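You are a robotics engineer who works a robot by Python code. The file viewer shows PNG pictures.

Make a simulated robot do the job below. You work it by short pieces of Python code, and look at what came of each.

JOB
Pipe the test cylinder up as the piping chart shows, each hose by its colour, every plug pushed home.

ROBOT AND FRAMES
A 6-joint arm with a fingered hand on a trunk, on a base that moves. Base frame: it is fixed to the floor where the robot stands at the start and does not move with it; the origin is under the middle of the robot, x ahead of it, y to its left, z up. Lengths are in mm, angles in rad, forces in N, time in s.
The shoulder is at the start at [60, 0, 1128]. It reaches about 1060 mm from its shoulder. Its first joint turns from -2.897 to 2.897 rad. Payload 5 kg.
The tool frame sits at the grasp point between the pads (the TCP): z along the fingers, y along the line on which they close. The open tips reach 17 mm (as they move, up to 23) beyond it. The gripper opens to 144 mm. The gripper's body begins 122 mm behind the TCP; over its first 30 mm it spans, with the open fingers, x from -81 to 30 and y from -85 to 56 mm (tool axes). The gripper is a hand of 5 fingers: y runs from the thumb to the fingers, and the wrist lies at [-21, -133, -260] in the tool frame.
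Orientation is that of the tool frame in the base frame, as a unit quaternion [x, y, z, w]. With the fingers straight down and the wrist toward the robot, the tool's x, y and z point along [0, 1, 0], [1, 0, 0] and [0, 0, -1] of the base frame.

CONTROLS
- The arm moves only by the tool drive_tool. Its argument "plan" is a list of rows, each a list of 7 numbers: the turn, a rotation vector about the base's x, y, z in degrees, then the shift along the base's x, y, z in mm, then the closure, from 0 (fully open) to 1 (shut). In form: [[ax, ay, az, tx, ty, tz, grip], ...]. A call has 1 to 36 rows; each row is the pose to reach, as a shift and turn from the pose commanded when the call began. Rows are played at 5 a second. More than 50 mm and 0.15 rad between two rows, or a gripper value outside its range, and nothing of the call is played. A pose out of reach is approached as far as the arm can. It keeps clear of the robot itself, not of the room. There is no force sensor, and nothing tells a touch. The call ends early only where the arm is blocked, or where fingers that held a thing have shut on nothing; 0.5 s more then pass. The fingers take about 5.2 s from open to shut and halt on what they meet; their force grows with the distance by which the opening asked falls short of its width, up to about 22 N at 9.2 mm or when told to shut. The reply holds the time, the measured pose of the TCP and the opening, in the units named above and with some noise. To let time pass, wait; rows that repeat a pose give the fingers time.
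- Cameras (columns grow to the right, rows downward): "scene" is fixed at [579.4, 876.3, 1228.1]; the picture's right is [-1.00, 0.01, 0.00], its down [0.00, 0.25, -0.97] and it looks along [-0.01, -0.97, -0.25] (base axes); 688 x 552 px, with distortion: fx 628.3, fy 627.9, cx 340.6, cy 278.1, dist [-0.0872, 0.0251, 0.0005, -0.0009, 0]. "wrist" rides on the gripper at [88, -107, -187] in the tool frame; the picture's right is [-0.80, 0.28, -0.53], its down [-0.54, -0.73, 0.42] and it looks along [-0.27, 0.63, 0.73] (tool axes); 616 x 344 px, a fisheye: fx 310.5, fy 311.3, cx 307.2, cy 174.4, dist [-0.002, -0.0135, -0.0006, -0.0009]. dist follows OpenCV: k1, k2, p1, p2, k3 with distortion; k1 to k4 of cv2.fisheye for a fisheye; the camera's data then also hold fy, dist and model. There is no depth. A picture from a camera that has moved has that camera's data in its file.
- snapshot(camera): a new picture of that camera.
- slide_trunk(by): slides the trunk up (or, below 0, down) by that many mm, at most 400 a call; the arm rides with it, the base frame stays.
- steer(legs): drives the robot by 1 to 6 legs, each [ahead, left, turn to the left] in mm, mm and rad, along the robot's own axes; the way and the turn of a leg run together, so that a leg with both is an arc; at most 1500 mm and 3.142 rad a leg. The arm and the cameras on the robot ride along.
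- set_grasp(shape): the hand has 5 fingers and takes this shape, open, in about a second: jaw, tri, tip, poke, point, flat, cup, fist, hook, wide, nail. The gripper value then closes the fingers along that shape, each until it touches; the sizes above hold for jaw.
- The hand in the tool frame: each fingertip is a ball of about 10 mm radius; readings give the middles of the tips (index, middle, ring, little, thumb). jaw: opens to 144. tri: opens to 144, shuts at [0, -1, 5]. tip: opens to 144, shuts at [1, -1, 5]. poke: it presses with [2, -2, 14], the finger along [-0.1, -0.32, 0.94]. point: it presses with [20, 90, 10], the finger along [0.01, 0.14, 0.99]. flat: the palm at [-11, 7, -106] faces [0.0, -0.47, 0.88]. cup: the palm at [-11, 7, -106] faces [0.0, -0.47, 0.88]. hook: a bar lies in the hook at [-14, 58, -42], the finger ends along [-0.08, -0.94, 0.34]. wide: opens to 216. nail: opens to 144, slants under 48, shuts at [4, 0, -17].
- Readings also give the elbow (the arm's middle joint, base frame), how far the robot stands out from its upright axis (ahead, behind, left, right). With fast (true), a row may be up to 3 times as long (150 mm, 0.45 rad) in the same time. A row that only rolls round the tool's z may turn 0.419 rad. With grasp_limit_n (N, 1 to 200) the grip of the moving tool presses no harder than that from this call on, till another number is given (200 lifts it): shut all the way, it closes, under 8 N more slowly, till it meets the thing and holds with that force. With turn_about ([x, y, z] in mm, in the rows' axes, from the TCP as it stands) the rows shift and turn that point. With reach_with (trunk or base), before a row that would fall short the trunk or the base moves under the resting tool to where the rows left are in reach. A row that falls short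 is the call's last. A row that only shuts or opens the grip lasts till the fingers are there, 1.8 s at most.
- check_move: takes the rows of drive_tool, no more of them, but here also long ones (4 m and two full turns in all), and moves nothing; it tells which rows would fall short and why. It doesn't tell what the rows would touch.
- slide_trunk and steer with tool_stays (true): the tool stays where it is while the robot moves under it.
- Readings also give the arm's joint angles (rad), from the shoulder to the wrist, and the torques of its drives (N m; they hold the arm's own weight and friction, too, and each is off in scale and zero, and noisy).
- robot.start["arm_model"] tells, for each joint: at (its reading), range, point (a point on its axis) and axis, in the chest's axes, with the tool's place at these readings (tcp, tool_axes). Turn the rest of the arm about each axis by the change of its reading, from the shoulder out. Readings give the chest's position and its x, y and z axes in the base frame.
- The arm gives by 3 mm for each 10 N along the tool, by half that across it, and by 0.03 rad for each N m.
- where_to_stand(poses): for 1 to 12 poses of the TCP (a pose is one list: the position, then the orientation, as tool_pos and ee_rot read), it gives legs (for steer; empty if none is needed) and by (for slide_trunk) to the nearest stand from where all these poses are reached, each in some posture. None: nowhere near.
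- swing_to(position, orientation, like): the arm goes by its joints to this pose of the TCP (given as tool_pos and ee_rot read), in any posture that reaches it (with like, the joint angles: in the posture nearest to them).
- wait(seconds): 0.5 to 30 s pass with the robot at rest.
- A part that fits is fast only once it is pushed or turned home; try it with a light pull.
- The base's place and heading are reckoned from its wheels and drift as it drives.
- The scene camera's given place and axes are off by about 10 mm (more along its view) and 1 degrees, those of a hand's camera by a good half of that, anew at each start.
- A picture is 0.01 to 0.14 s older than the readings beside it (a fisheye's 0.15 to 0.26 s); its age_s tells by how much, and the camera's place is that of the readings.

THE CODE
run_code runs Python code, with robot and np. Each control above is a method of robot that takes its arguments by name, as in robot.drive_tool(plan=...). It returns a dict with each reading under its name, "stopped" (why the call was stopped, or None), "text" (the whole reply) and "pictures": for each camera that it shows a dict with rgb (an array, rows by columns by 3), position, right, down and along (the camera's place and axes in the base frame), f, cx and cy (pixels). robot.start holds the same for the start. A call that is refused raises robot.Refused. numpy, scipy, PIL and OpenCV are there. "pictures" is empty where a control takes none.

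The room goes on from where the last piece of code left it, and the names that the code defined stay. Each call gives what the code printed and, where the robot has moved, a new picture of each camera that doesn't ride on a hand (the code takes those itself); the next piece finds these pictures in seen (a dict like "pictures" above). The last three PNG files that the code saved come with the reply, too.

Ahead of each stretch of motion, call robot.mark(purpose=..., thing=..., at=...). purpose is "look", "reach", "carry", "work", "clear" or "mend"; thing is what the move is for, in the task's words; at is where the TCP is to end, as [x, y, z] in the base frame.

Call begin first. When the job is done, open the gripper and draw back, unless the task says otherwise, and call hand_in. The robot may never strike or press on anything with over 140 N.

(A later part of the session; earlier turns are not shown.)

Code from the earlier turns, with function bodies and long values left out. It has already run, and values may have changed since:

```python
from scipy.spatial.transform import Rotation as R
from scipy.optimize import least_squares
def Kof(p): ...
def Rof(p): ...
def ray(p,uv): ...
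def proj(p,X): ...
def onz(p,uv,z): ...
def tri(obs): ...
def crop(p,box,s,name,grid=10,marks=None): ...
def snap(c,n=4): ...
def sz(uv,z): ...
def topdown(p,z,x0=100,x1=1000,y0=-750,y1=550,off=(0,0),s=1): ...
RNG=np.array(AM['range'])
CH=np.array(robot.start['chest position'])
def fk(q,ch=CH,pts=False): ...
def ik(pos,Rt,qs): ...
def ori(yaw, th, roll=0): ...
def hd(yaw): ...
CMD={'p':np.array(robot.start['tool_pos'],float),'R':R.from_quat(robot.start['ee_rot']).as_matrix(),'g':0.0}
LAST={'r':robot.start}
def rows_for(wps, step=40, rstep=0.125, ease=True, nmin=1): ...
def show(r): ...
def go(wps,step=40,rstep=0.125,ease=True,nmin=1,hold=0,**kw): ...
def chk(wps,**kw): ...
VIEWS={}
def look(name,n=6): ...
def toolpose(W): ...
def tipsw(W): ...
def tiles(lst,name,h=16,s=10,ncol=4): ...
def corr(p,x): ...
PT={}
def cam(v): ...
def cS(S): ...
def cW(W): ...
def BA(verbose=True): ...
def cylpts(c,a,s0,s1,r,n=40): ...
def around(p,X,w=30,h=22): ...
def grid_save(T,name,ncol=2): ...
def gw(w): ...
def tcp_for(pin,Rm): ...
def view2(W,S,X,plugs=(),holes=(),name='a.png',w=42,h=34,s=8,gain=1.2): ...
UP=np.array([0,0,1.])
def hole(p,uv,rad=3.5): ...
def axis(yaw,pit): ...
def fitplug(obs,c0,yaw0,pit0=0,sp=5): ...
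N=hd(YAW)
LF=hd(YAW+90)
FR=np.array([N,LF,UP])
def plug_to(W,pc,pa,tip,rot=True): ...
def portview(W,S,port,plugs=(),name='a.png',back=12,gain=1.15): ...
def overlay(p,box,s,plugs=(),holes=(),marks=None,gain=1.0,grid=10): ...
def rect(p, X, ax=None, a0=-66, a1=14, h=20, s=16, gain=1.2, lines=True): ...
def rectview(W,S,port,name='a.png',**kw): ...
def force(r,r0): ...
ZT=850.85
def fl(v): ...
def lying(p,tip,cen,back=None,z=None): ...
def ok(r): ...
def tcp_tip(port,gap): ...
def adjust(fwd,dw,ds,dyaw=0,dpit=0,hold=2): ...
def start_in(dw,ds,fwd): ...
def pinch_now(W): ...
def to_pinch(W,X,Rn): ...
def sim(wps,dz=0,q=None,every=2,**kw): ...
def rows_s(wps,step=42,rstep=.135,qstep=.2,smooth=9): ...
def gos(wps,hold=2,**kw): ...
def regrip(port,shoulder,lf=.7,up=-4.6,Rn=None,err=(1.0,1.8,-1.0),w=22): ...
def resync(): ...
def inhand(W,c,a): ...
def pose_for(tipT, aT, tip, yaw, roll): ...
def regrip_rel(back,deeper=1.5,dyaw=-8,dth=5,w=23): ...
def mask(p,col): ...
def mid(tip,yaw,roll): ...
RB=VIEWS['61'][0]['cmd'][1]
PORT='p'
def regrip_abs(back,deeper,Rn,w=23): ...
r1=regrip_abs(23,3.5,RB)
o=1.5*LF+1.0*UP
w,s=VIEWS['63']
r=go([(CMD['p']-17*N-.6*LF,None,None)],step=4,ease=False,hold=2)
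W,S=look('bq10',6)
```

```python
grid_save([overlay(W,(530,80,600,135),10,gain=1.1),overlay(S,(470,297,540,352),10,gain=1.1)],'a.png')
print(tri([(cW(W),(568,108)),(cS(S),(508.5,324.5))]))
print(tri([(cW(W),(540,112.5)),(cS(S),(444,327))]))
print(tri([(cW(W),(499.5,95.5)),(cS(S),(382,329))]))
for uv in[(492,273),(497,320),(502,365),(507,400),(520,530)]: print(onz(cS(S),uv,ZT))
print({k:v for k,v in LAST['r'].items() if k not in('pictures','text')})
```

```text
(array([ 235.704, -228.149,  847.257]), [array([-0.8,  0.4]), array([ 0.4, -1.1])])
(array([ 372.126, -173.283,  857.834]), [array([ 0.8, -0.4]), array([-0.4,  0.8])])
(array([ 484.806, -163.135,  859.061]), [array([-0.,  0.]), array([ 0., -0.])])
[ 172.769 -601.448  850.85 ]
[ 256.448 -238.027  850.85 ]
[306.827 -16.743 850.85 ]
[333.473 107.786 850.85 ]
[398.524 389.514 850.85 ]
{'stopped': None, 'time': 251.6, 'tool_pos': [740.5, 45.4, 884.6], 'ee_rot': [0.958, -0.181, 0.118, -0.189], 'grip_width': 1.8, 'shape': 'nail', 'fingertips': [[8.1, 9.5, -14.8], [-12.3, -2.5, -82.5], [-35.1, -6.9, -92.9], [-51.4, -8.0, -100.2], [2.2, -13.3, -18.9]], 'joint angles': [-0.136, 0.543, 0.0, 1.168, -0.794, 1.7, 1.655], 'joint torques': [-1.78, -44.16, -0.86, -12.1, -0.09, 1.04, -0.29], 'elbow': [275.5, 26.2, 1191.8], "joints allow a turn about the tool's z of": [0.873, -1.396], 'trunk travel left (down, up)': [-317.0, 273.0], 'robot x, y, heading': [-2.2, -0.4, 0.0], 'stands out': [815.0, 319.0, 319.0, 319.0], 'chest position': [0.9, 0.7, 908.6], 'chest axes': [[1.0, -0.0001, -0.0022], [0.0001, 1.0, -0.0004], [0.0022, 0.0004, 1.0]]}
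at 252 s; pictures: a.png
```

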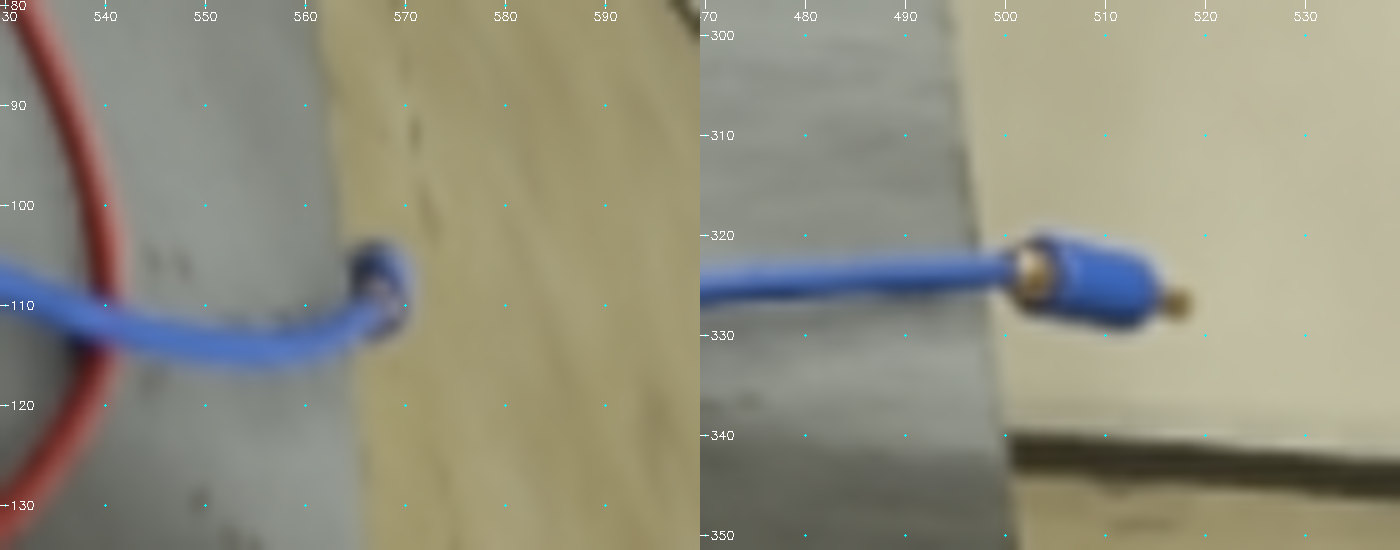

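```python
Sx=cS(S)
cb,_=tri([(cW(W),(567.5,108.3)),(Sx,(508.8,324.7))])
def axis(yaw,pit): return hd(yaw)*np.cos(np.radians(pit))+UP*np.sin(np.radians(pit))
def res(x):
    a=axis(*x);return np.r_[proj(Sx,cb+31.5*a)-(517.3,326.9),proj(Sx,cb-22.5*a)-(501.8,323.4)]
x=least_squares(res,[220,-20]);print(cb,x.x,x.fun)
def ori2(yaw,pit,th,roll): return R.from_rotvec(hd(yaw-90)*np.radians(pit)).as_matrix()@ori(yaw,th,roll)
sh=np.array(LAST['r']['chest position'])-CH;sh[np.abs(sh)<6]=0
RNG0=RNG.copy();RNG[6]=[-5,5]
for dz in(0,100):
  for roll in(10,24,40):
    for yw in(195,210,222):
        Rm=ori2(yw,-15,8,roll);p=tcp_for(cb,Rm)
        q,e=ik(p-sh-[0,0,dz],Rm,np.array([.9,-.5,0,2.2,0,1.2,-3.]))
        print(dz,roll,yw,np.round(q,2),round(e,1),np.round(p+Rm@[-21,-133,-260]))
RNG[:]=RNG0
print(np.round(ori2(0,-15,8,0)@[.99,0,.139],2))
```

```text
[ 235.201 -228.234  846.249] [217.565 -19.908] [ 0.571 -0.792  0.784 -1.073]
0 10 195 [ 1.04 -0.15  0.    2.2  -0.34  1.84 -3.52] 0.0 [ 247. -317. 1108.]
0 10 210 [ 0.98 -0.13  0.    2.18 -0.45  1.89 -3.72] 0.0 [ 270. -310. 1108.]
0 10 222 [ 0.93 -0.12  0.    2.18 -0.53  1.91 -3.87] 0.0 [ 287. -301. 1108.]
0 24 195 [ 0.99 -0.35  0.    2.34 -0.25  1.59 -3.32] 0.0 [ 227. -255. 1122.]
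0 24 210 [ 0.97 -0.33  0.    2.33 -0.33  1.64 -3.57] 0.0 [ 235. -256. 1122.]
0 24 222 [ 0.96 -0.32  0.    2.32 -0.39  1.67 -3.76] 0.0 [ 241. -256. 1122.]
0 40 195 [ 0.89 -0.58  0.    2.51 -0.23  1.31 -3.05] 0.0 [ 208. -182. 1118.]
0 40 210 [ 0.94 -0.58  0.    2.51 -0.23  1.36 -3.39] 0.0 [ 198. -190. 1118.]
0 40 222 [ 0.99 -0.57  0.    2.51 -0.23  1.41 -3.66] 0.0 [ 191. -199. 1118.]
100 10 195 [ 1.04  0.01  0.    2.32 -0.18  1.49 -3.44] 0.0 [ 247. -317. 1108.]
100 10 210 [ 0.98  0.03  0.    2.3  -0.29  1.53 -3.61] 0.0 [ 270. -310. 1108.]
100 10 222 [ 0.93  0.04  0.    2.29 -0.37  1.55 -3.73] 0.0 [ 287. -301. 1108.]
100 24 195 [ 0.99 -0.19  0.    2.48 -0.09  1.22 -3.26] 0.0 [ 227. -255. 1122.]
100 24 210 [ 0.97 -0.17  0.    2.47 -0.17  1.27 -3.48] 0.0 [ 235. -256. 1122.]
100 24 222 [ 0.96 -0.17  0.    2.46 -0.23  1.29 -3.65] 0.0 [ 241. -256. 1122.]
100 40 195 [ 0.89 -0.32  0.    2.57 -0.11  1.   -2.99] 27.0 [ 208. -182. 1118.]
100 40 210 [ 0.94 -0.32  0.    2.57 -0.1   1.05 -3.34] 27.0 [ 198. -190. 1118.]
100 40 222 [ 0.99 -0.31  0.    2.57 -0.1   1.09 -3.61] 25.0 [ 191. -199. 1118.]
[ 0.97 -0.   -0.26]
at 252 s; pictures: none, as the robot has not moved
```

```python
hp=[]
for uw in[(545,113.3),(550,113.9),(555,114.3),(560,113.8),(564,112.3)]:
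    X=onz(cW(W),uw,ZT+4);hp.append(X);print(np.round(X),np.round(proj(Sx,X),1))
for us in[(450,326.7),(460,326),(470,325.2),(480,324.5),(490,323.9),(499,323.5)]: print(np.round(onz(Sx,us,ZT+3.5)),np.round(onz(Sx,us,ZT+8)))
RNG[6]=[-5,5]
for dz in(0,120):
  for th,roll in((8,0),(8,6),(-10,0),(-10,6),(20,0)):
    for yw in(165,180):
        Rm=ori(yw,th,roll);p=tcp_for([315,-183,ZT+10],Rm)
        q,e=ik(p-sh-[0,0,dz],Rm,np.array([.9,-.5,0,2.2,0,1.2,-3.]))
        print(dz,th,roll,yw,np.round(q,2),round(e,1))
RNG[:]=RNG0
print([j['range'] for j in robot.start['arm_model']['joints']] if 'joints' in robot.start['arm_model'] else robot.start['arm_model'])
```

```text
[ 353. -178.  855.] [453.7 328.4]
[ 334. -183.  855.] [463.3 327.6]
[ 314. -189.  855.] [473.6 326.6]
[ 291. -197.  855.] [484.5 325.1]
[ 271. -206.  855.] [493.8 323.5]
[ 357. -189.  854.] [ 360. -176.  859.]
[ 338. -193.  854.] [ 341. -180.  859.]
[ 318. -198.  854.] [ 321. -185.  859.]
[ 299. -202.  854.] [ 302. -189.  859.]
[ 279. -205.  854.] [ 282. -192.  859.]
[ 261. -207.  854.] [ 265. -194.  859.]
0 8 0 165 [ 0.87  0.03  0.    2.05 -0.17  1.91 -2.86] 0.0
0 8 0 180 [ 0.79  0.07  0.    2.   -0.31  2.01 -3.06] 0.0
0 8 6 165 [ 0.82 -0.02  0.    2.07 -0.18  1.82 -2.75] 0.0
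0 8 6 180 [ 0.75  0.01  0.    2.03 -0.31  1.91 -2.96] 0.0
0 -10 0 165 [ 0.99 -0.14  0.    2.21  0.04  1.75 -3.08] 0.0
0 -10 0 180 [ 0.93 -0.07  0.    2.14 -0.11  1.88 -3.29] 0.0
0 -10 6 165 [ 0.93 -0.21  0.    2.24  0.02  1.66 -2.98] 0.0
0 -10 6 180 [ 0.89 -0.14  0.    2.18 -0.1   1.77 -3.2 ] 0.0
0 20 0 165 [ 0.81  0.15  0.    1.94 -0.31  2.05 -2.78] 0.0
0 20 0 180 [ 0.72  0.18  0.    1.91 -0.46  2.14 -2.96] 0.0
120 8 0 165 [ 0.87  0.22  0.    2.16  0.01  1.55 -2.84] 0.0
120 8 0 180 [ 0.79  0.26  0.    2.11 -0.13  1.63 -2.98] 0.0
120 8 6 165 [ 0.82  0.16  0.    2.2  -0.    1.45 -2.72] 0.0
120 8 6 180 [ 0.75  0.19  0.    2.15 -0.12  1.52 -2.88] 0.0
120 -10 0 165 [ 0.99  0.06  0.    2.34  0.23  1.4  -3.13] 0.0
120 -10 0 180 [ 0.93  0.13  0.    2.26  0.08  1.51 -3.28] 0.0
120 -10 6 165 [ 0.93 -0.01  0.    2.38  0.23  1.29 -3.03] 0.0
120 -10 6 180 [ 0.89  0.05  0.    2.31  0.09  1.4  -3.2 ] 0.0
120 20 0 165 [ 0.81  0.34  0.    2.04 -0.13  1.69 -2.71] 0.0
120 20 0 180 [ 0.72  0.37  0.    2.   -0.26  1.76 -2.84] 0.0
{'at': [1.82492, 0.14853, 0.0, 1.54165, -0.03368, 1.9902, -2.50193], 'range': [[-2.86234, 2.86234], [-1.46608, 2.05949], [0.0, 0.0], [0.03491, 2.56563], [-2.86234, 2.86234], [-2.86234, 2.86234], [-3.00197, 3.00197]], 'point': [[60.6, 0.8, -171.4], [60.7, 1.0, 0.2], [56.8, -14.1, 105.2], [38.0, -86.8, 344.3], [4.0, -217.5, 367.7], [-65.6, -485.6, 334.8], [-23.6, -485.7, 278.9]], 'axis': [[-0.0006, -0.0009, -1.0], [0.9679, -0.2515, -0.0003], [0.0, 0.0, 0.0], [0.9679, -0.2515, -0.0003], [-0.2497, -0.9611, -0.118], [0.7136, -0.695, -0.0883], [0.6013, -0.0008, -0.799]], 'slides': [False, False, False, False, False, False, False], 'tcp': [67.5, -464.6, 74.5], 'tool_axes': [[0.0002, 1.0, -0.0008], [1.0, -0.0002, -0.0006], [-0.0006, -0.0008, -1.0]]}
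at 252 s; pictures: none, as the robot has not moved
```

```python
robot.mark(purpose="clear",thing="blue plug in port P",at=fl(CMD['p']+130*UP))
r=go([(CMD['p']+2.5*N,None,gw(30))],hold=2)
c0=np.array(r['chest position'])
r=robot.slide_trunk(by=130);CMD['p']=CMD['p']+[0,0,r['chest position'][2]-c0[2]];show(r)
W,S=look('bq11',5);Sx=cS(S)
crop(S,(180,270,560,400),4,'b.png',grid=20)
crop(255*(W['rgb']/255)**.85,(0,0,616,344),2,'c.png',grid=50)
```

```text
t 252.9 stopped None pos [740.8, 43.4, 883.9] err [ 1.  -2.1  1.2] roterr deg [ 0.1  -0.03  0.08] w 29.7
  q [-0.134, 0.546, 0.0, 1.168, -0.794, 1.698, 1.658] tau [-0.63, -43.23, -0.78, -12.69, -0.74, -0.76, 0.16] chest [1.2, 0.0, 907.2]
  tips [[2.8, 26.1, -15.9], [-12.5, -5.3, -66.6], [-34.3, -10.0, -77.0], [-51.5, -11.5, -90.8], [3.2, -26.3, -16.8]]
t 255.0 stopped None pos [740.3, 44.7, 1014.2] err [ 0.5 -0.8  1.2] roterr deg [0.12 0.08 0.1 ] w 30.8
  q [-0.134, 0.546, 0.0, 1.169, -0.794, 1.698, 1.658] tau [-0.37, -43.66, -0.78, -13.08, -0.85, -0.66, 0.06] chest [1.1, 0.3, 1037.5]
  tips [[2.8, 26.1, -15.9], [-12.5, -5.3, -66.6], [-34.3, -10.0, -77.0], [-52.2, -12.2, -88.8], [3.2, -26.3, -16.8]]
at 255 s; pictures: scene, b.png, c.png
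```

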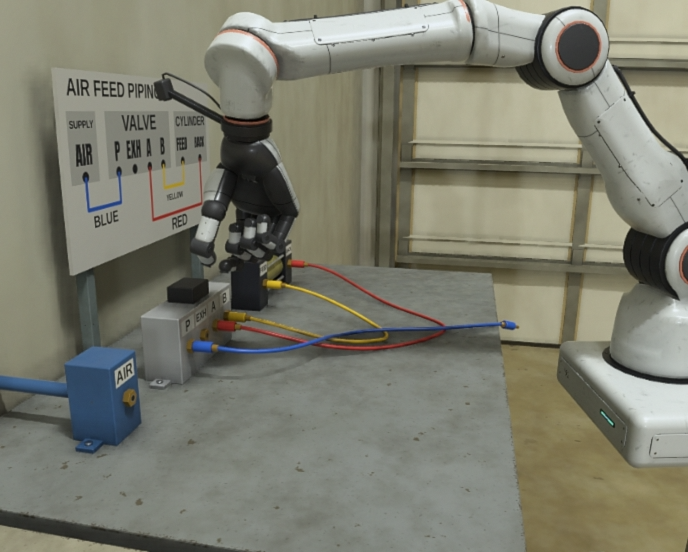

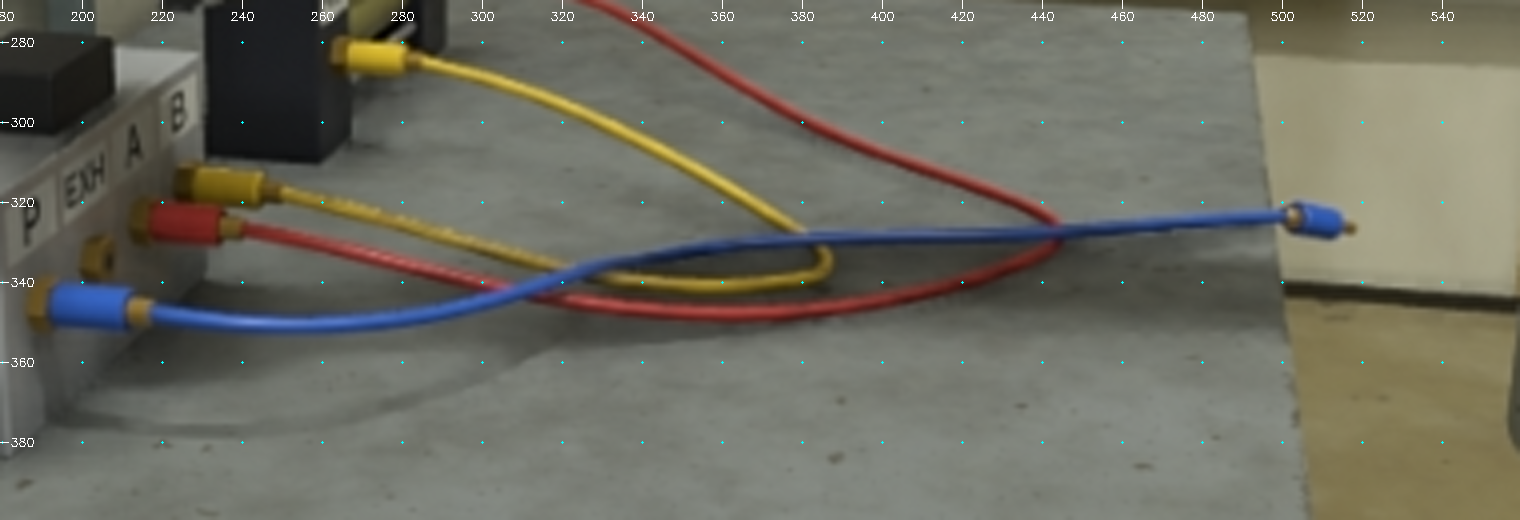

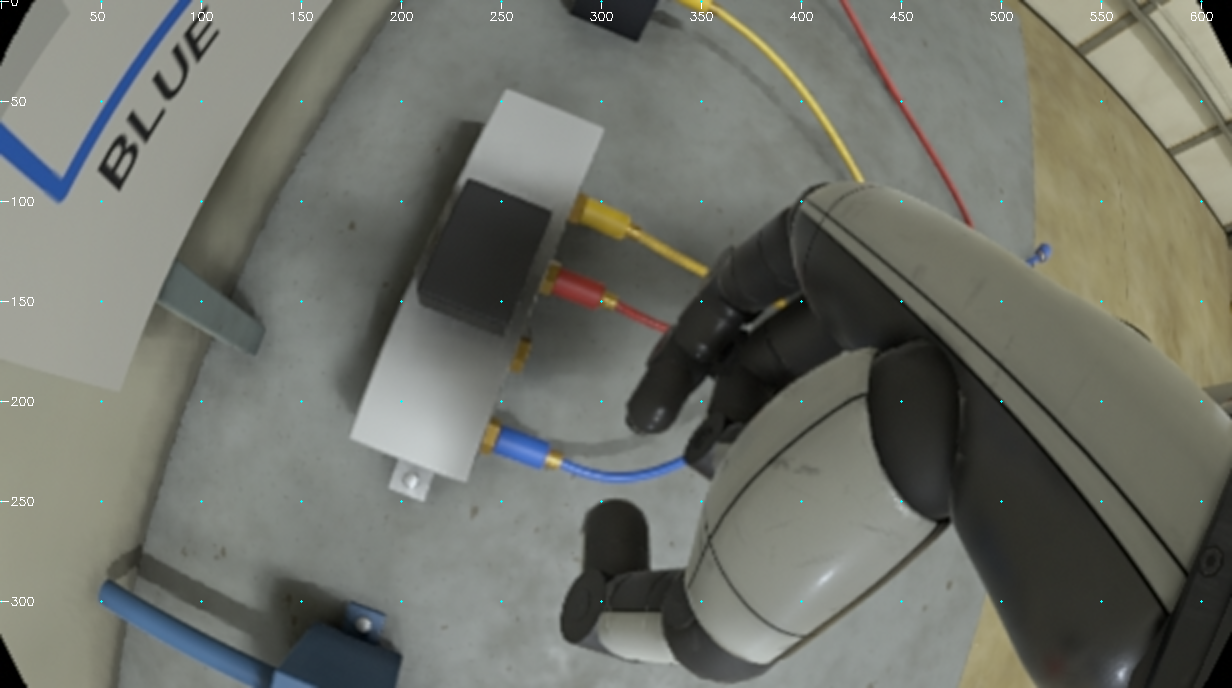

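```python
print(onz(Sx,(562,343),866),onz(Sx,(635,425),866))
X=np.array([303,-193,ZT+10.4]);Rg=ori(168,8,1);pg=tcp_for(X,Rg)
wps=[(np.array([620,-30,985.]),ori(40,7,18),None),(np.array([450,-125,945.]),ori(110,8,9),None),(pg+[12,5,48],ori(163,8,2),None),(pg+24*UP,Rg,None)]
rows,end,e=rows_s(wps,qstep=.22,rstep=.145);print(robot.check_move(plan=rows)['text'])
robot.mark(purpose="reach",thing="free end of the blue hose, which hangs over the table's edge",at=fl(pg))
r=gos(wps,hold=2,qstep=.22,rstep=.145)
W,S=look('bq12',5);Sx=cS(S)
crop(255*(W['rgb']/255)**.85,(0,0,616,344),2,'a.png',grid=50)
view2(W,S,X-7*UP,name='b.png')
```

```text
[190.262 -73.41  866.   ] [201.456 213.011 866.   ]
rows 27 ik err 0.0 qmin [-0.14 -0.08  0.    1.17 -0.79  0.83 -2.88] qmax [0.88 0.55 0.   2.18 0.31 1.7  1.66] end [ 0.88  0.19  0.    2.15 -0.07  1.61 -2.88]
would fall short: row 26, 27 (row 26: joint 3 at its end (1 is at the shoulder); short by 16.0 mm and 4.224 rad; another posture of the arm reaches the last pose; with reach_with the robot looks for a place from which the rows are in reach)
fingertips at the last pose, as now bent (base frame): [[308.0, -167.0, 884.0], [323.0, -201.0, 933.0], [346.0, -211.0, 941.0], [363.0, -217.0, 948.0], [297.0, -219.0, 886.0]]
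rows 27 ik err 0.0 qmin [-0.14 -0.08  0.    1.17 -0.79  0.83 -2.88] qmax [0.88 0.55 0.   2.18 0.31 1.7  1.66] end [ 0.88  0.19  0.    2.15 -0.07  1.61 -2.88]
t 261.8 stopped None pos [303.3, -193.9, 868.5] err [ 0.5 -1.7  1.7] roterr deg [-0.06 -0.02  0.22] w 30.8
  q [0.881, 0.183, 0.0, 2.143, -0.07, 1.611, -2.88] tau [-0.58, -24.53, -0.95, -8.39, 1.02, 1.44, 0.19] chest [0.2, -0.5, 1038.3]
  tips [[2.8, 26.1, -15.9], [-12.5, -5.3, -66.6], [-34.3, -10.0, -77.0], [-52.2, -12.2, -88.8], [3.2, -26.3, -16.8]]
at 262 s; pictures: scene, a.png, b.png
```

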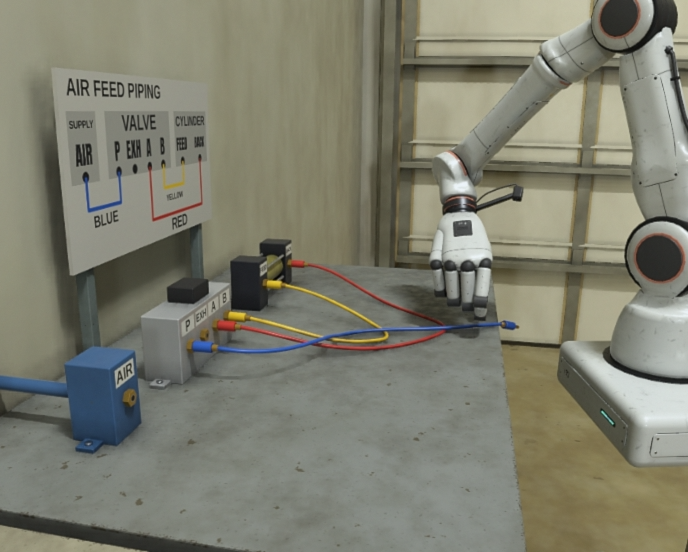

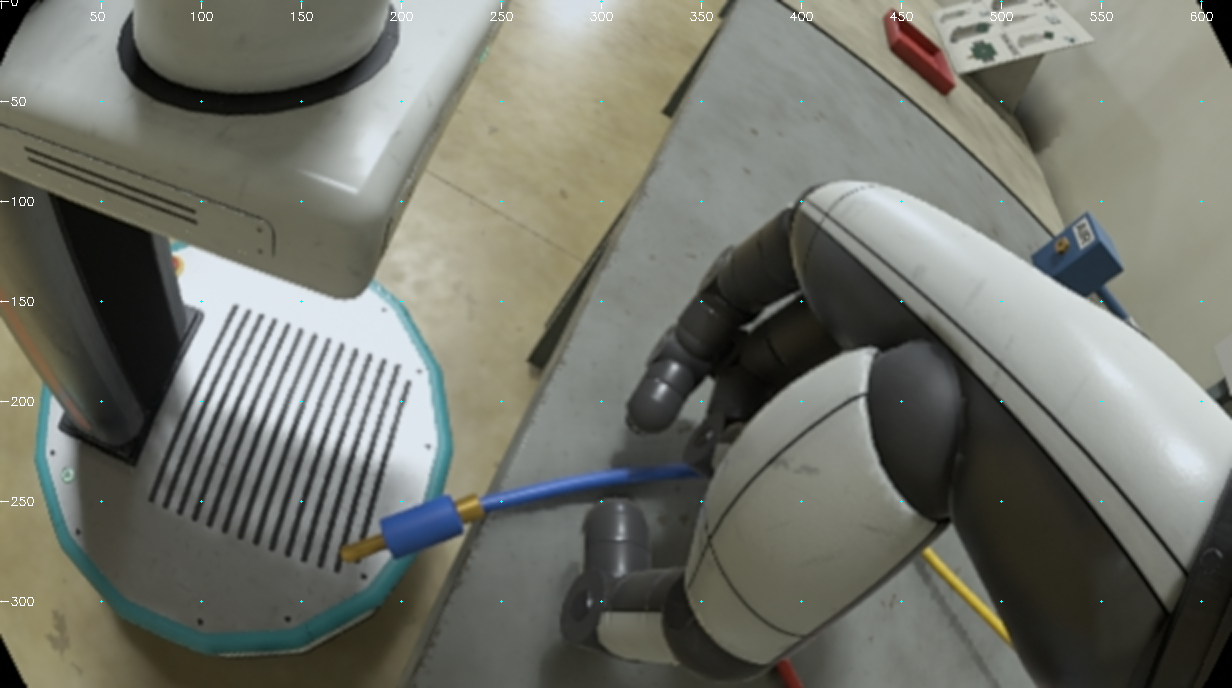

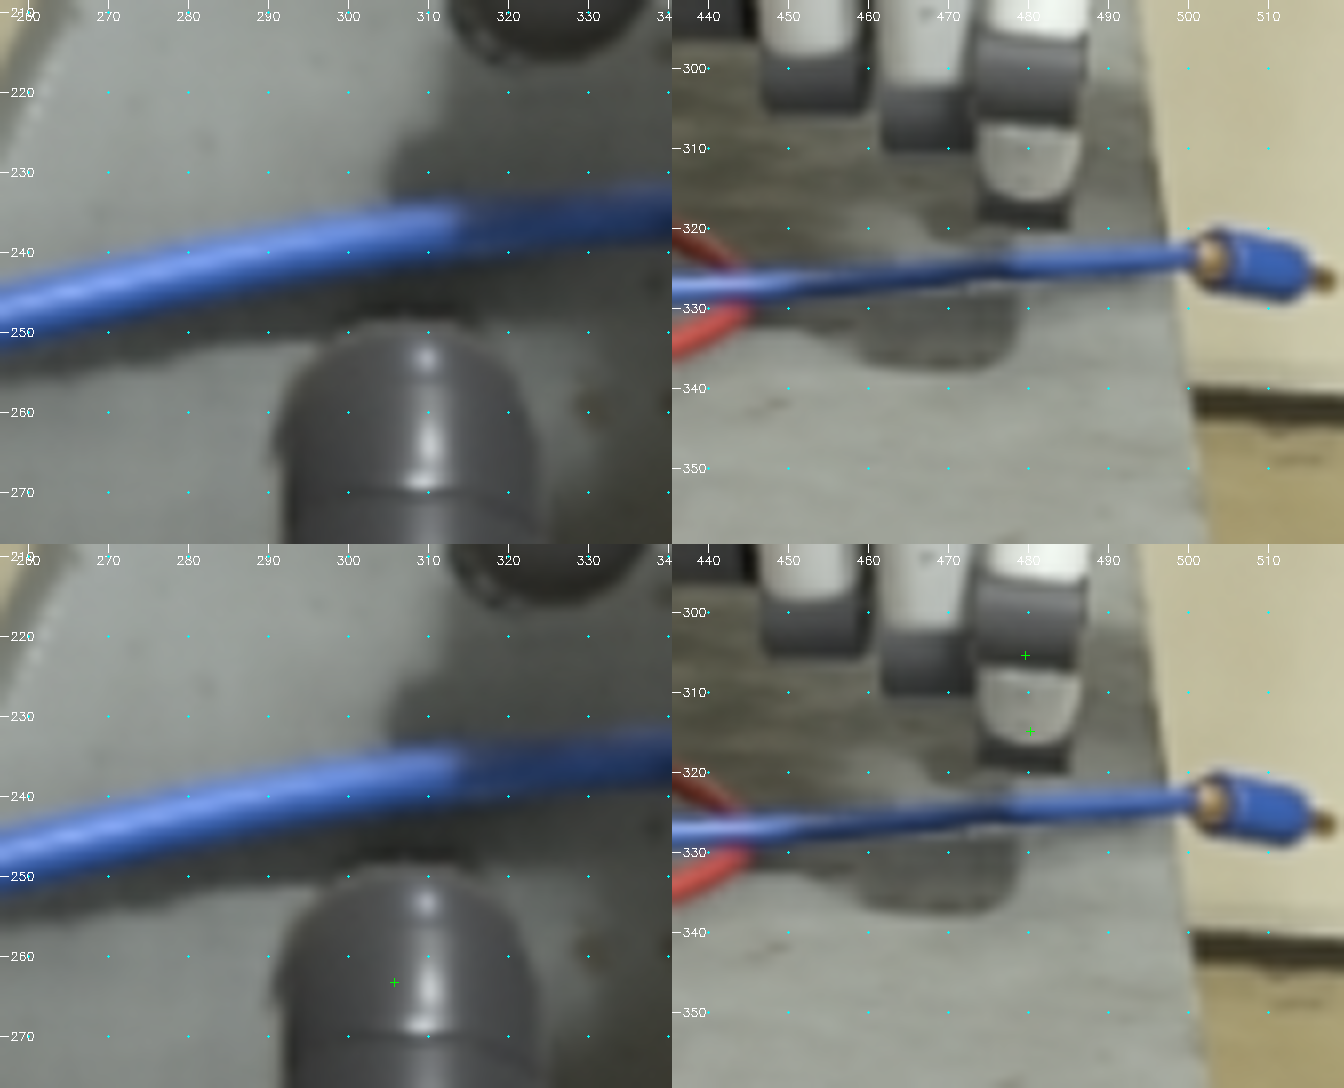

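```python
H,e=tri([(cW(W),(297,239)),(Sx,(480,324.7))]);print(H,e)
print(tri([(cW(W),(210,262.5)),(Sx,(508.8,324.7))]),tri([(cW(W),(172,277.5)),(Sx,(517,326.5))]))
print('air',tri([(cW(W),(531.5,122.5)),(Sx,(132.6,397.6))]))
assert np.linalg.norm(H[:2]-X[:2])<10
X=np.array([H[0],H[1],ZT+10.4]);r0=LAST['r']
pg=to_pinch(W,X,Rg)
r=go([(pg,ori(168,8,0),None)],step=7,ease=False,hold=1)
print(force(r,r0),tipsw({'r':r}))
r=go([(CMD['p'],None,1.0)],hold=3)
W,S=look('bq13',5);print(force(r,r0),tipsw(W))
view2(W,S,X-7*UP,name='b.png')
```

```text
[ 300.416 -191.2    857.321] [array([0.9, 0.5]), array([0.4, 0.1])]
(array([ 238.447, -224.184,  846.27 ]), [array([-1.8, -1.1]), array([-0.8, -0.1])]) (array([ 215.507, -241.622,  836.371]), [array([-0.6, -0.4]), array([-0.3, -0. ])])
air (array([818.781, 201.26 , 901.914]), [array([-1. ,  0.1]), array([-0.9, -1.9])])
t 262.9 stopped None pos [301.1, -190.0, 844.6] err [ 1.  -0.2  2.8] roterr deg [ 0.07 -0.17  0.14] w 31.2
  q [0.892, 0.234, 0.0, 2.161, -0.033, 1.555, -2.899] tau [0.07, -23.74, -0.8, -8.2, 1.01, 1.26, 0.07] chest [0.1, -0.6, 1038.4]
  tips [[2.8, 26.1, -15.9], [-12.5, -5.3, -66.6], [-34.3, -10.0, -77.0], [-52.2, -12.2, -88.8], [3.1, -25.8, -18.7]]
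[ 0.1 -0.2 -1. ] [[ 305.871 -164.363  860.782]
 [ 295.284 -215.178  863.5  ]]
t 265.8 stopped None pos [301.4, -190.2, 844.5] err [ 1.3 -0.4  2.7] roterr deg [ 0.07 -0.17  0.14] w 0.0
  q [0.892, 0.234, 0.0, 2.161, -0.033, 1.555, -2.899] tau [-0.51, -24.39, -0.78, -7.55, 0.87, 1.43, 0.19] chest [0.1, -0.5, 1038.3]
  tips [[6.7, 4.3, -15.9], [-12.0, -4.8, -82.8], [-35.1, -7.8, -91.7], [-51.8, -8.6, -100.4], [3.9, -12.7, -17.2]]
[-0.9  0.5 -1.4] [[ 297.908 -185.105  861.174]
 [ 297.302 -202.35   862.048]]
at 266 s; pictures: scene, b.png
```

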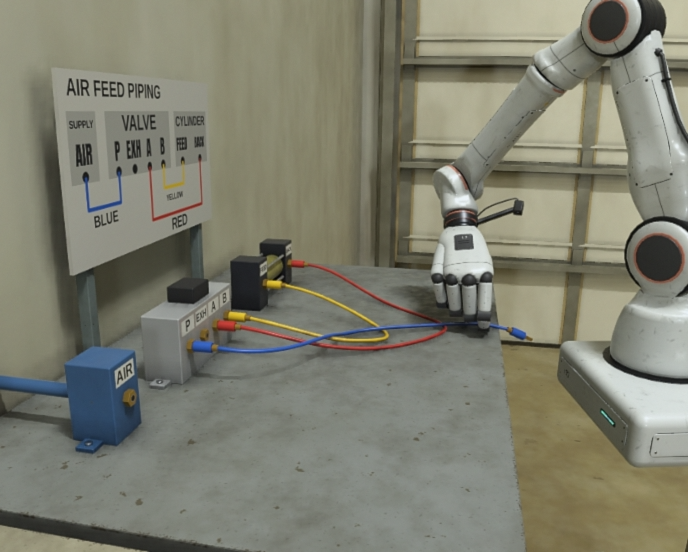

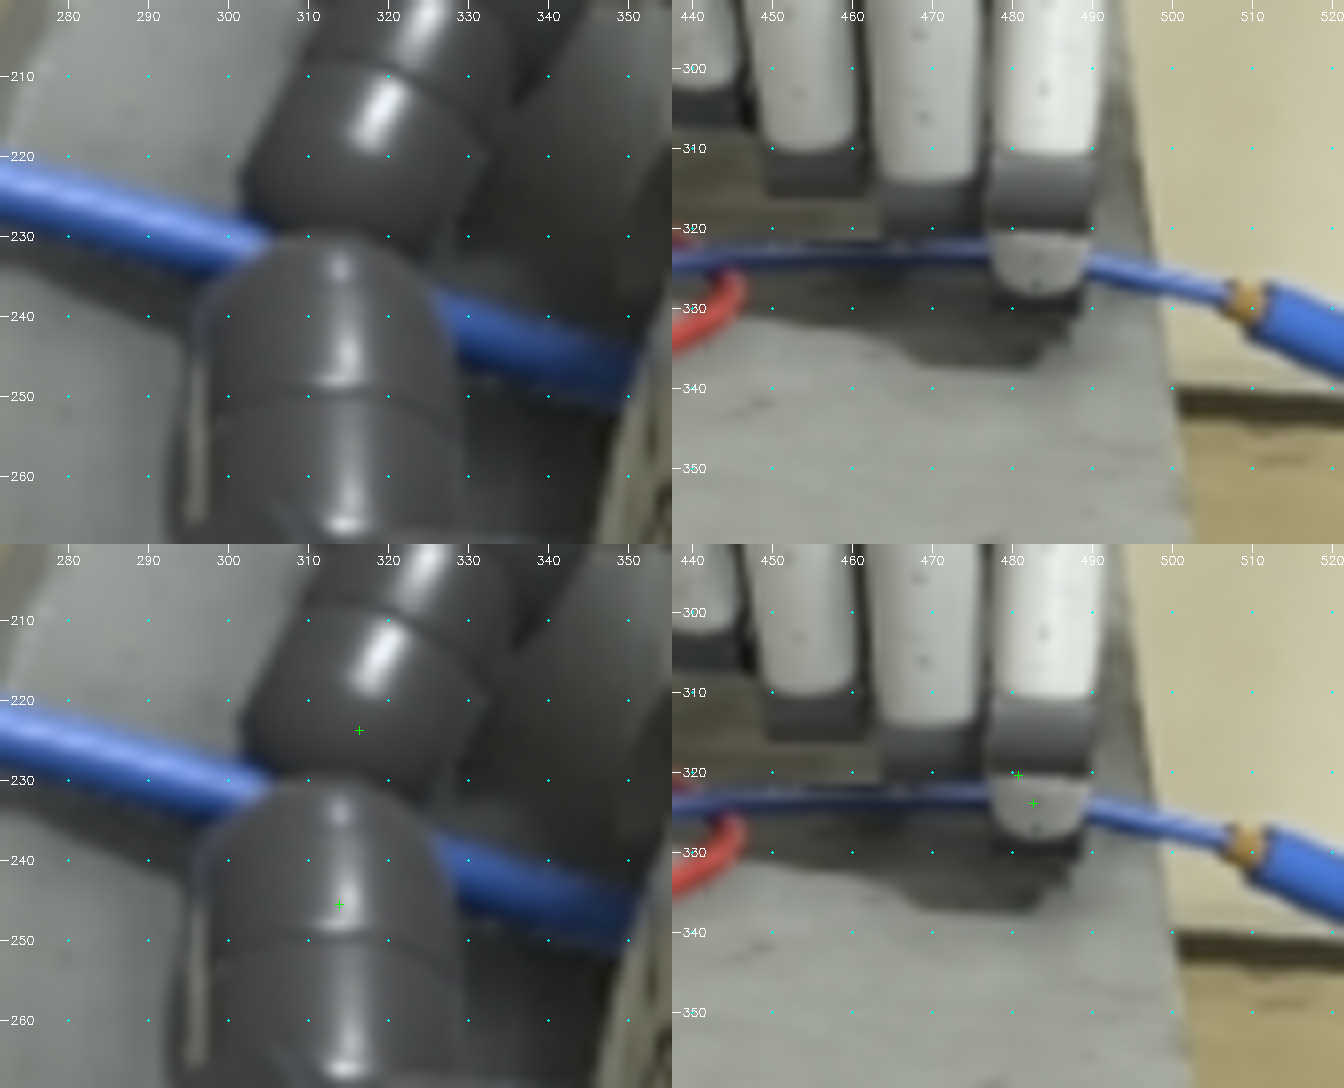

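```python
robot.mark(purpose="carry",thing="free end of the blue hose onto the clear table in front of AIR",at=[490,225,845])
wps=[(np.array([303,-190,885.]),None,None),(np.array([345,-160,925.]),ori(160,8),None),(np.array([400,-20,932.]),ori(140,8),None),(np.array([432,135,925.]),ori(108,8),None),(np.array([492,232,893.]),ori(72,8),None)]
r=gos(wps,hold=2,step=36,rstep=.12)
W,S=look('bq14',5);Sx=cS(S)
crop(255*(W['rgb']/255)**.85,(0,0,616,344),2,'a.png',grid=50)
crop(S,(160,270,540,480),3,'b.png',grid=20)
```

```text
rows 29 ik err 0.0 qmin [-0.65 -0.38  0.    2.11 -1.13  0.32 -2.9 ] qmax [0.89 0.24 0.   2.55 0.63 1.71 1.62] end [-0.65 -0.03  0.    2.33 -1.13  0.64  1.62]
t 273.0 stopped None pos [491.3, 229.7, 893.5] err [-0.7 -2.3  0.5] roterr deg [-0.1   0.12  0.23] w 0.0
  q [-0.642, -0.035, 0.0, 2.334, -1.119, 0.634, 1.6] tau [0.05, -22.74, -0.76, -11.98, -0.81, -0.75, 0.22] chest [0.7, 1.0, 1037.9]
  tips [[6.4, 5.0, -14.5], [-11.9, -3.4, -83.8], [-36.1, -5.9, -93.5], [-52.6, -8.2, -101.2], [3.1, -11.5, -17.2]]
at 273 s; pictures: scene, a.png, b.png
```

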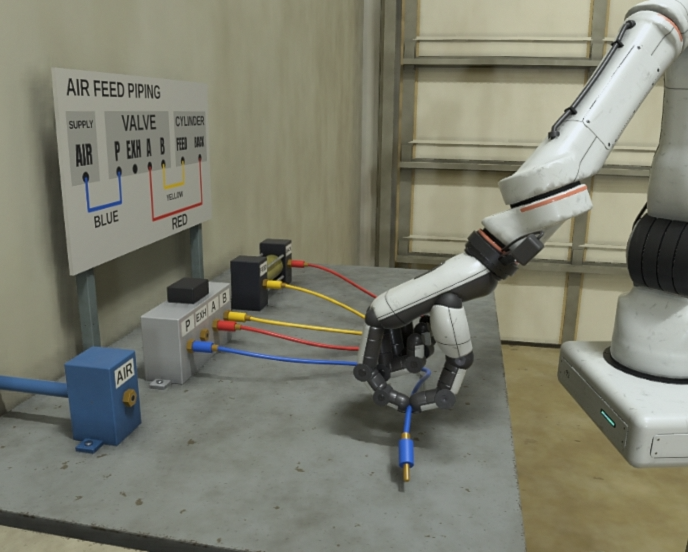

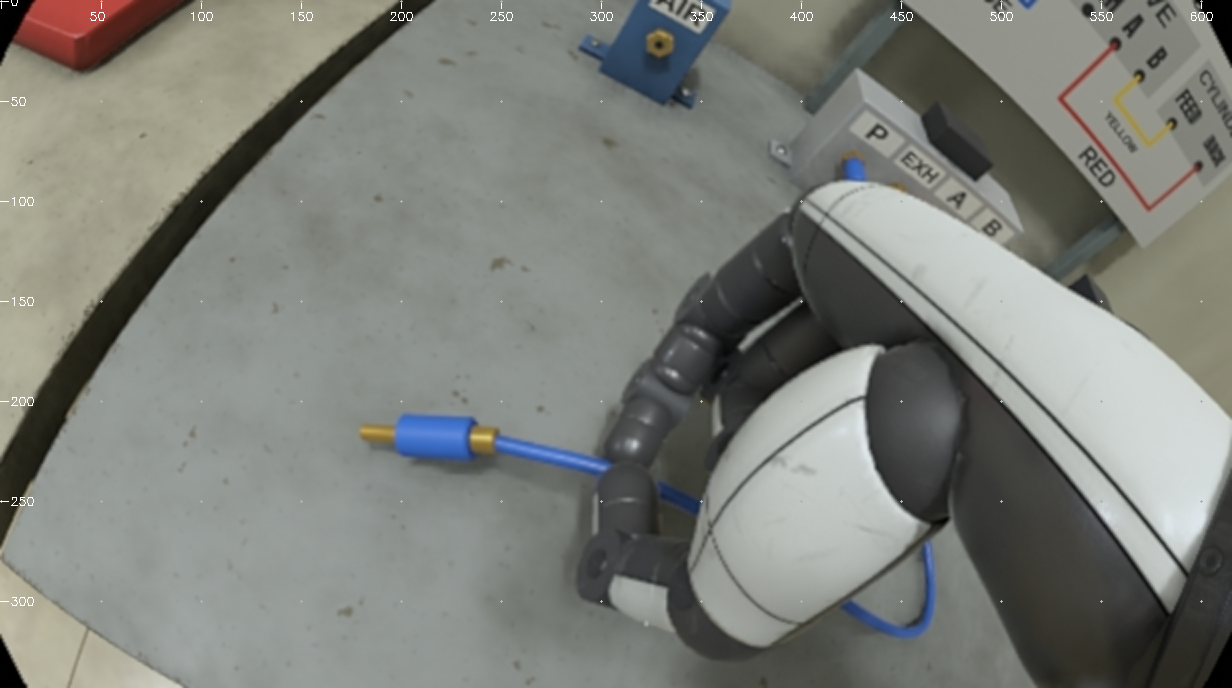

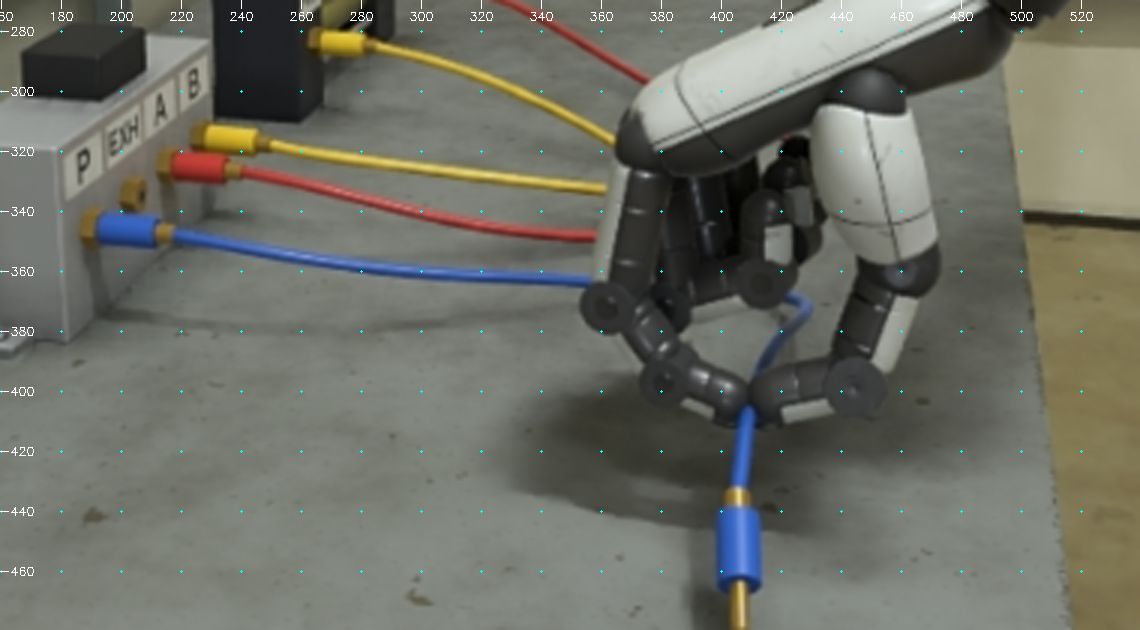

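```python
print(tri([(cW(W),(181,216)),(Sx,(406,479))]),tri([(cW(W),(217,218)),(Sx,(406,452))]))
obs=[(cW(W),(328.8,21.8)),(Sx,(132.6,397.6))];print('air',tri(obs))
r0=LAST['r']
r=go([(np.array([490,220,846.]),None,None)],step=12,hold=1)
print(force(r,r0),tipsw({'r':r}))
robot.mark(purpose="clear",thing="blue hose",at=fl(CMD['p']))
r=go([(CMD['p'],None,gw(28))],hold=3)
W,S=look('bq15',5);Sx=cS(S)
crop(255*(W['rgb']/255)**.85,(140,150,380,310),5,'a.png',grid=20)
crop(S,(160,270,540,530),3,'b.png',grid=20)
```

```text
(array([500.953, 322.266, 865.52 ]), [array([ 0.1, -0.1]), array([0.1, 0.1])]) (array([498.737, 296.215, 882.21 ]), [array([-0.1,  0.1]), array([-0.1, -0.1])])
air (array([817.724, 202.208, 900.752]), [array([-0.4,  0.4]), array([-0.2, -0.7])])
t 274.7 stopped None pos [489.7, 219.2, 846.8] err [-0.3 -0.8  0.8] roterr deg [-0.1   0.12  0.23] w 0.0
  q [-0.621, 0.045, 0.0, 2.391, -1.316, 0.539, 1.862] tau [-0.54, -24.1, -0.73, -10.59, -0.66, -0.22, 0.17] chest [0.8, 1.1, 1037.9]
  tips [[5.2, 5.3, -16.7], [-11.9, -3.4, -83.8], [-36.1, -5.9, -93.5], [-52.6, -8.2, -101.2], [3.1, -11.5, -17.2]]
[-6.1 -4.1  6.2] [[495.645 220.304 864.047]
 [478.991 223.385 864.279]]
t 276.6 stopped None pos [489.5, 219.1, 846.8] err [-0.5 -0.9  0.8] roterr deg [-0.1   0.12  0.23] w 29.3
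  q [-0.621, 0.045, 0.0, 2.391, -1.314, 0.541, 1.861] tau [-0.2, -23.52, -0.89, -10.77, -0.65, -0.2, 0.13] chest [0.8, 1.1, 1037.9]
  tips [[2.4, 24.3, -16.2], [-11.4, -6.1, -66.7], [-35.0, -10.1, -79.3], [-52.1, -11.5, -88.5], [3.3, -24.5, -16.7]]
at 277 s; pictures: scene, a.png, b.png
```

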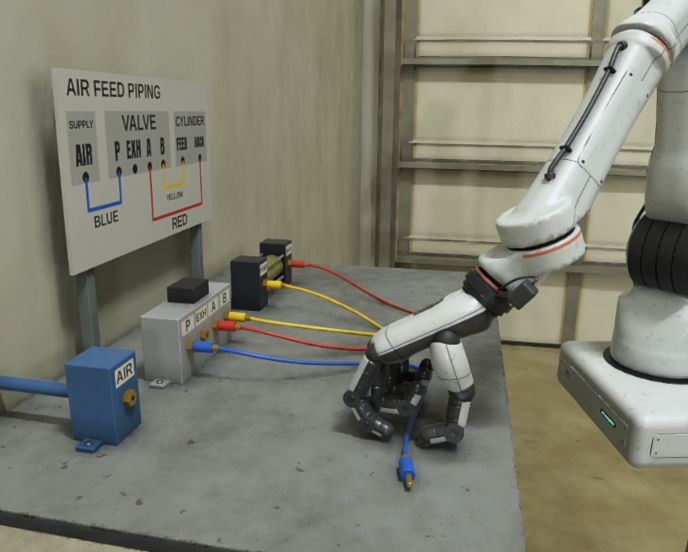

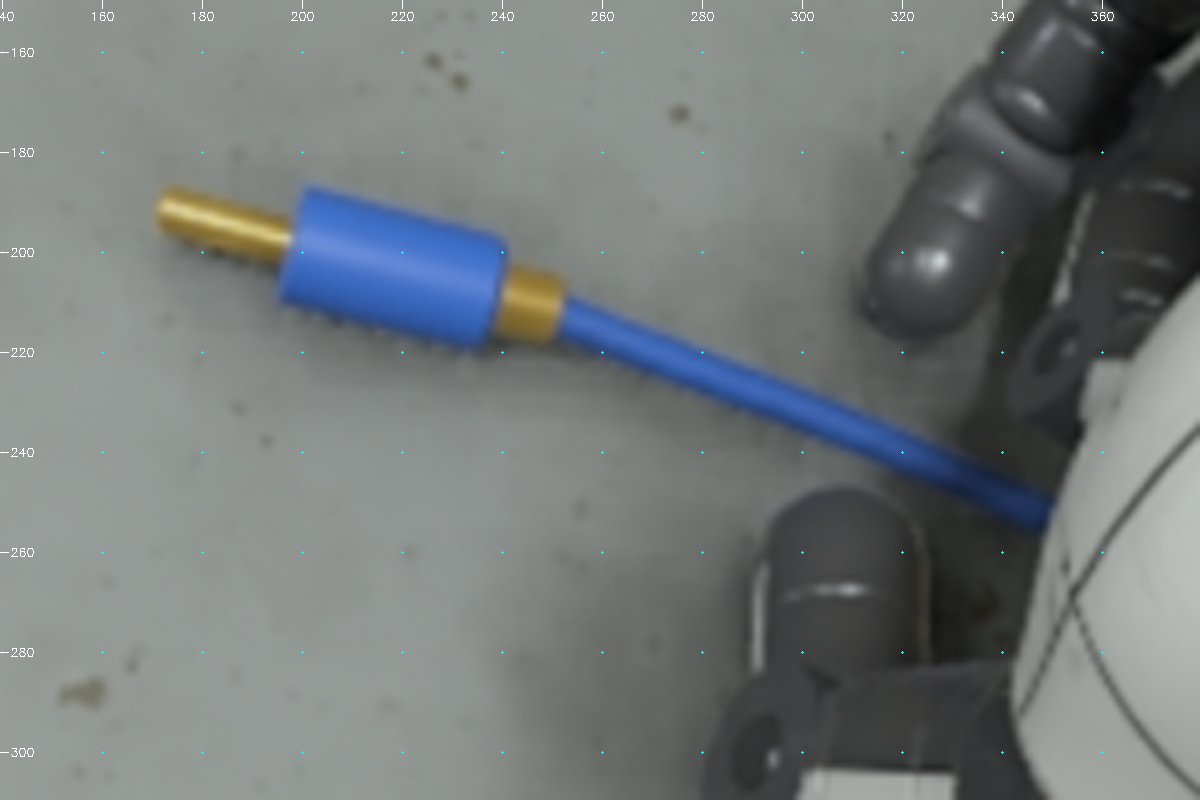

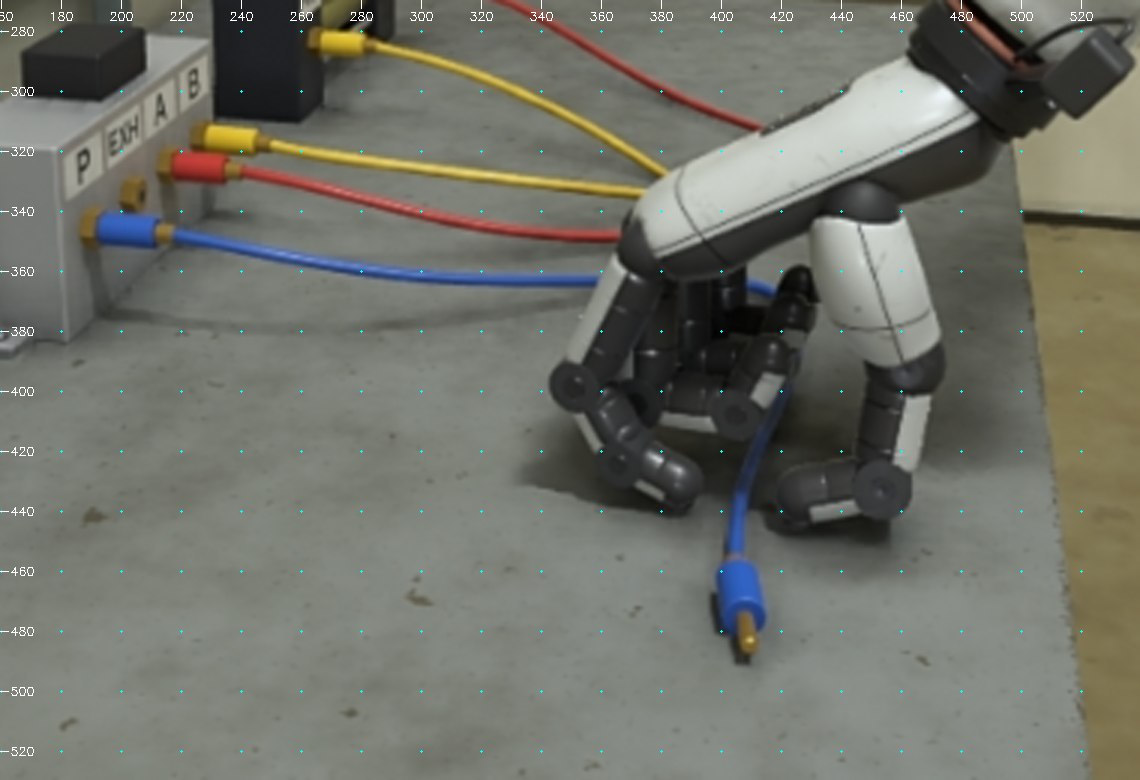

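```python
PT['air']=np.array([817.0,202.6,900.7])
c,yaw=lying(cW(W),(171.8,191.3),(218.3,203),(251.5,211.6));lying(Sx,(409.3,484.5),(406.7,468))
Rg=ori(yaw-2,8,-1);X=c-2*hd(yaw);X[2]=ZT+10.4
pg=to_pinch(W,X,Rg)
robot.mark(purpose="reach",thing="second plug of the blue hose",at=fl(pg))
sim([(pg,Rg,None)],dz=np.array(LAST['r']['chest position'])[2]-CH[2],every=1,step=20,rstep=.05)
r0=go([((CMD['p']+pg)/2+8*UP,ori((yaw-2+72)/2,8,-.5),None),(pg+6*UP,Rg,None)],step=20,rstep=.05,hold=1)
r=go([(pg-1.2*UP,None,None)],step=4,ease=False,hold=2)
print(force(r,r0));W,S=look('bq16',4);print(tipsw(W))
view2(W,S,c,plugs=[(c,hd(yaw))],name='b.png')
```

```text
centre [496.158 289.623 858.85 ] yaw 89.41119455371874 tip dist 31.914511137307844 len 55.228474660879854
centre [496.161 290.377 858.85 ] yaw 87.97571935359313 tip dist 31.798440610273982 len 31.798440610273982
0 [490. 224. 846.] [-0.63  0.06  0.    2.38 -1.33  0.54  1.88] 0.02 0.0
1 [491. 232. 845.] [-0.63  0.06  0.    2.38 -1.34  0.52  1.87] 0.02 0.0
2 [492. 243. 845.] [-0.64  0.08  0.    2.36 -1.35  0.5   1.87] 0.02 0.0
3 [493. 254. 844.] [-0.65  0.09  0.    2.35 -1.36  0.47  1.86] 0.02 0.0
4 [495. 265. 844.] [-0.66  0.1   0.    2.34 -1.37  0.45  1.85] 0.02 0.0
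5 [496. 276. 843.] [-0.67  0.12  0.    2.32 -1.38  0.42  1.85] 0.03 0.0
6 [497. 284. 843.] [-0.67  0.13  0.    2.31 -1.39  0.4   1.84] 0.02 0.0
7 [497. 288. 843.] [-0.67  0.13  0.    2.31 -1.39  0.39  1.84] 0.01 0.0
rows 8 max dq, err [0.025 0.   ]
t 278.5 stopped None pos [498.5, 288.4, 849.2] err [1.6 0.2 0.6] roterr deg [-0.11  0.29  0.02] w 29.3
  q [-0.67, 0.115, 0.0, 2.304, -1.325, 0.4, 1.765] tau [-0.29, -26.99, -0.91, -11.21, -0.46, -0.43, 0.23] chest [0.9, 1.2, 1037.9]
  tips [[2.4, 24.3, -16.2], [-11.4, -6.1, -66.7], [-35.0, -10.1, -79.3], [-52.1, -11.5, -88.5], [3.3, -24.5, -16.7]]
t 279.4 stopped None pos [496.7, 288.0, 844.0] err [-0.2 -0.2  2.6] roterr deg [ 0.06  0.29 -0.06] w 29.7
  q [-0.668, 0.127, 0.0, 2.309, -1.365, 0.393, 1.812] tau [-0.5, -24.38, -1.06, -10.5, -0.35, -0.26, 0.03] chest [0.6, 1.1, 1038.0]
  tips [[2.4, 24.3, -16.2], [-11.4, -6.1, -66.7], [-35.0, -10.1, -79.3], [-52.1, -11.5, -88.5], [3.2, -25.1, -18.1]]
[-1.4 -1.4  0.4]
[[520.775 286.994 860.675]
 [471.431 289.804 862.058]]
at 279 s; pictures: scene, b.png
```

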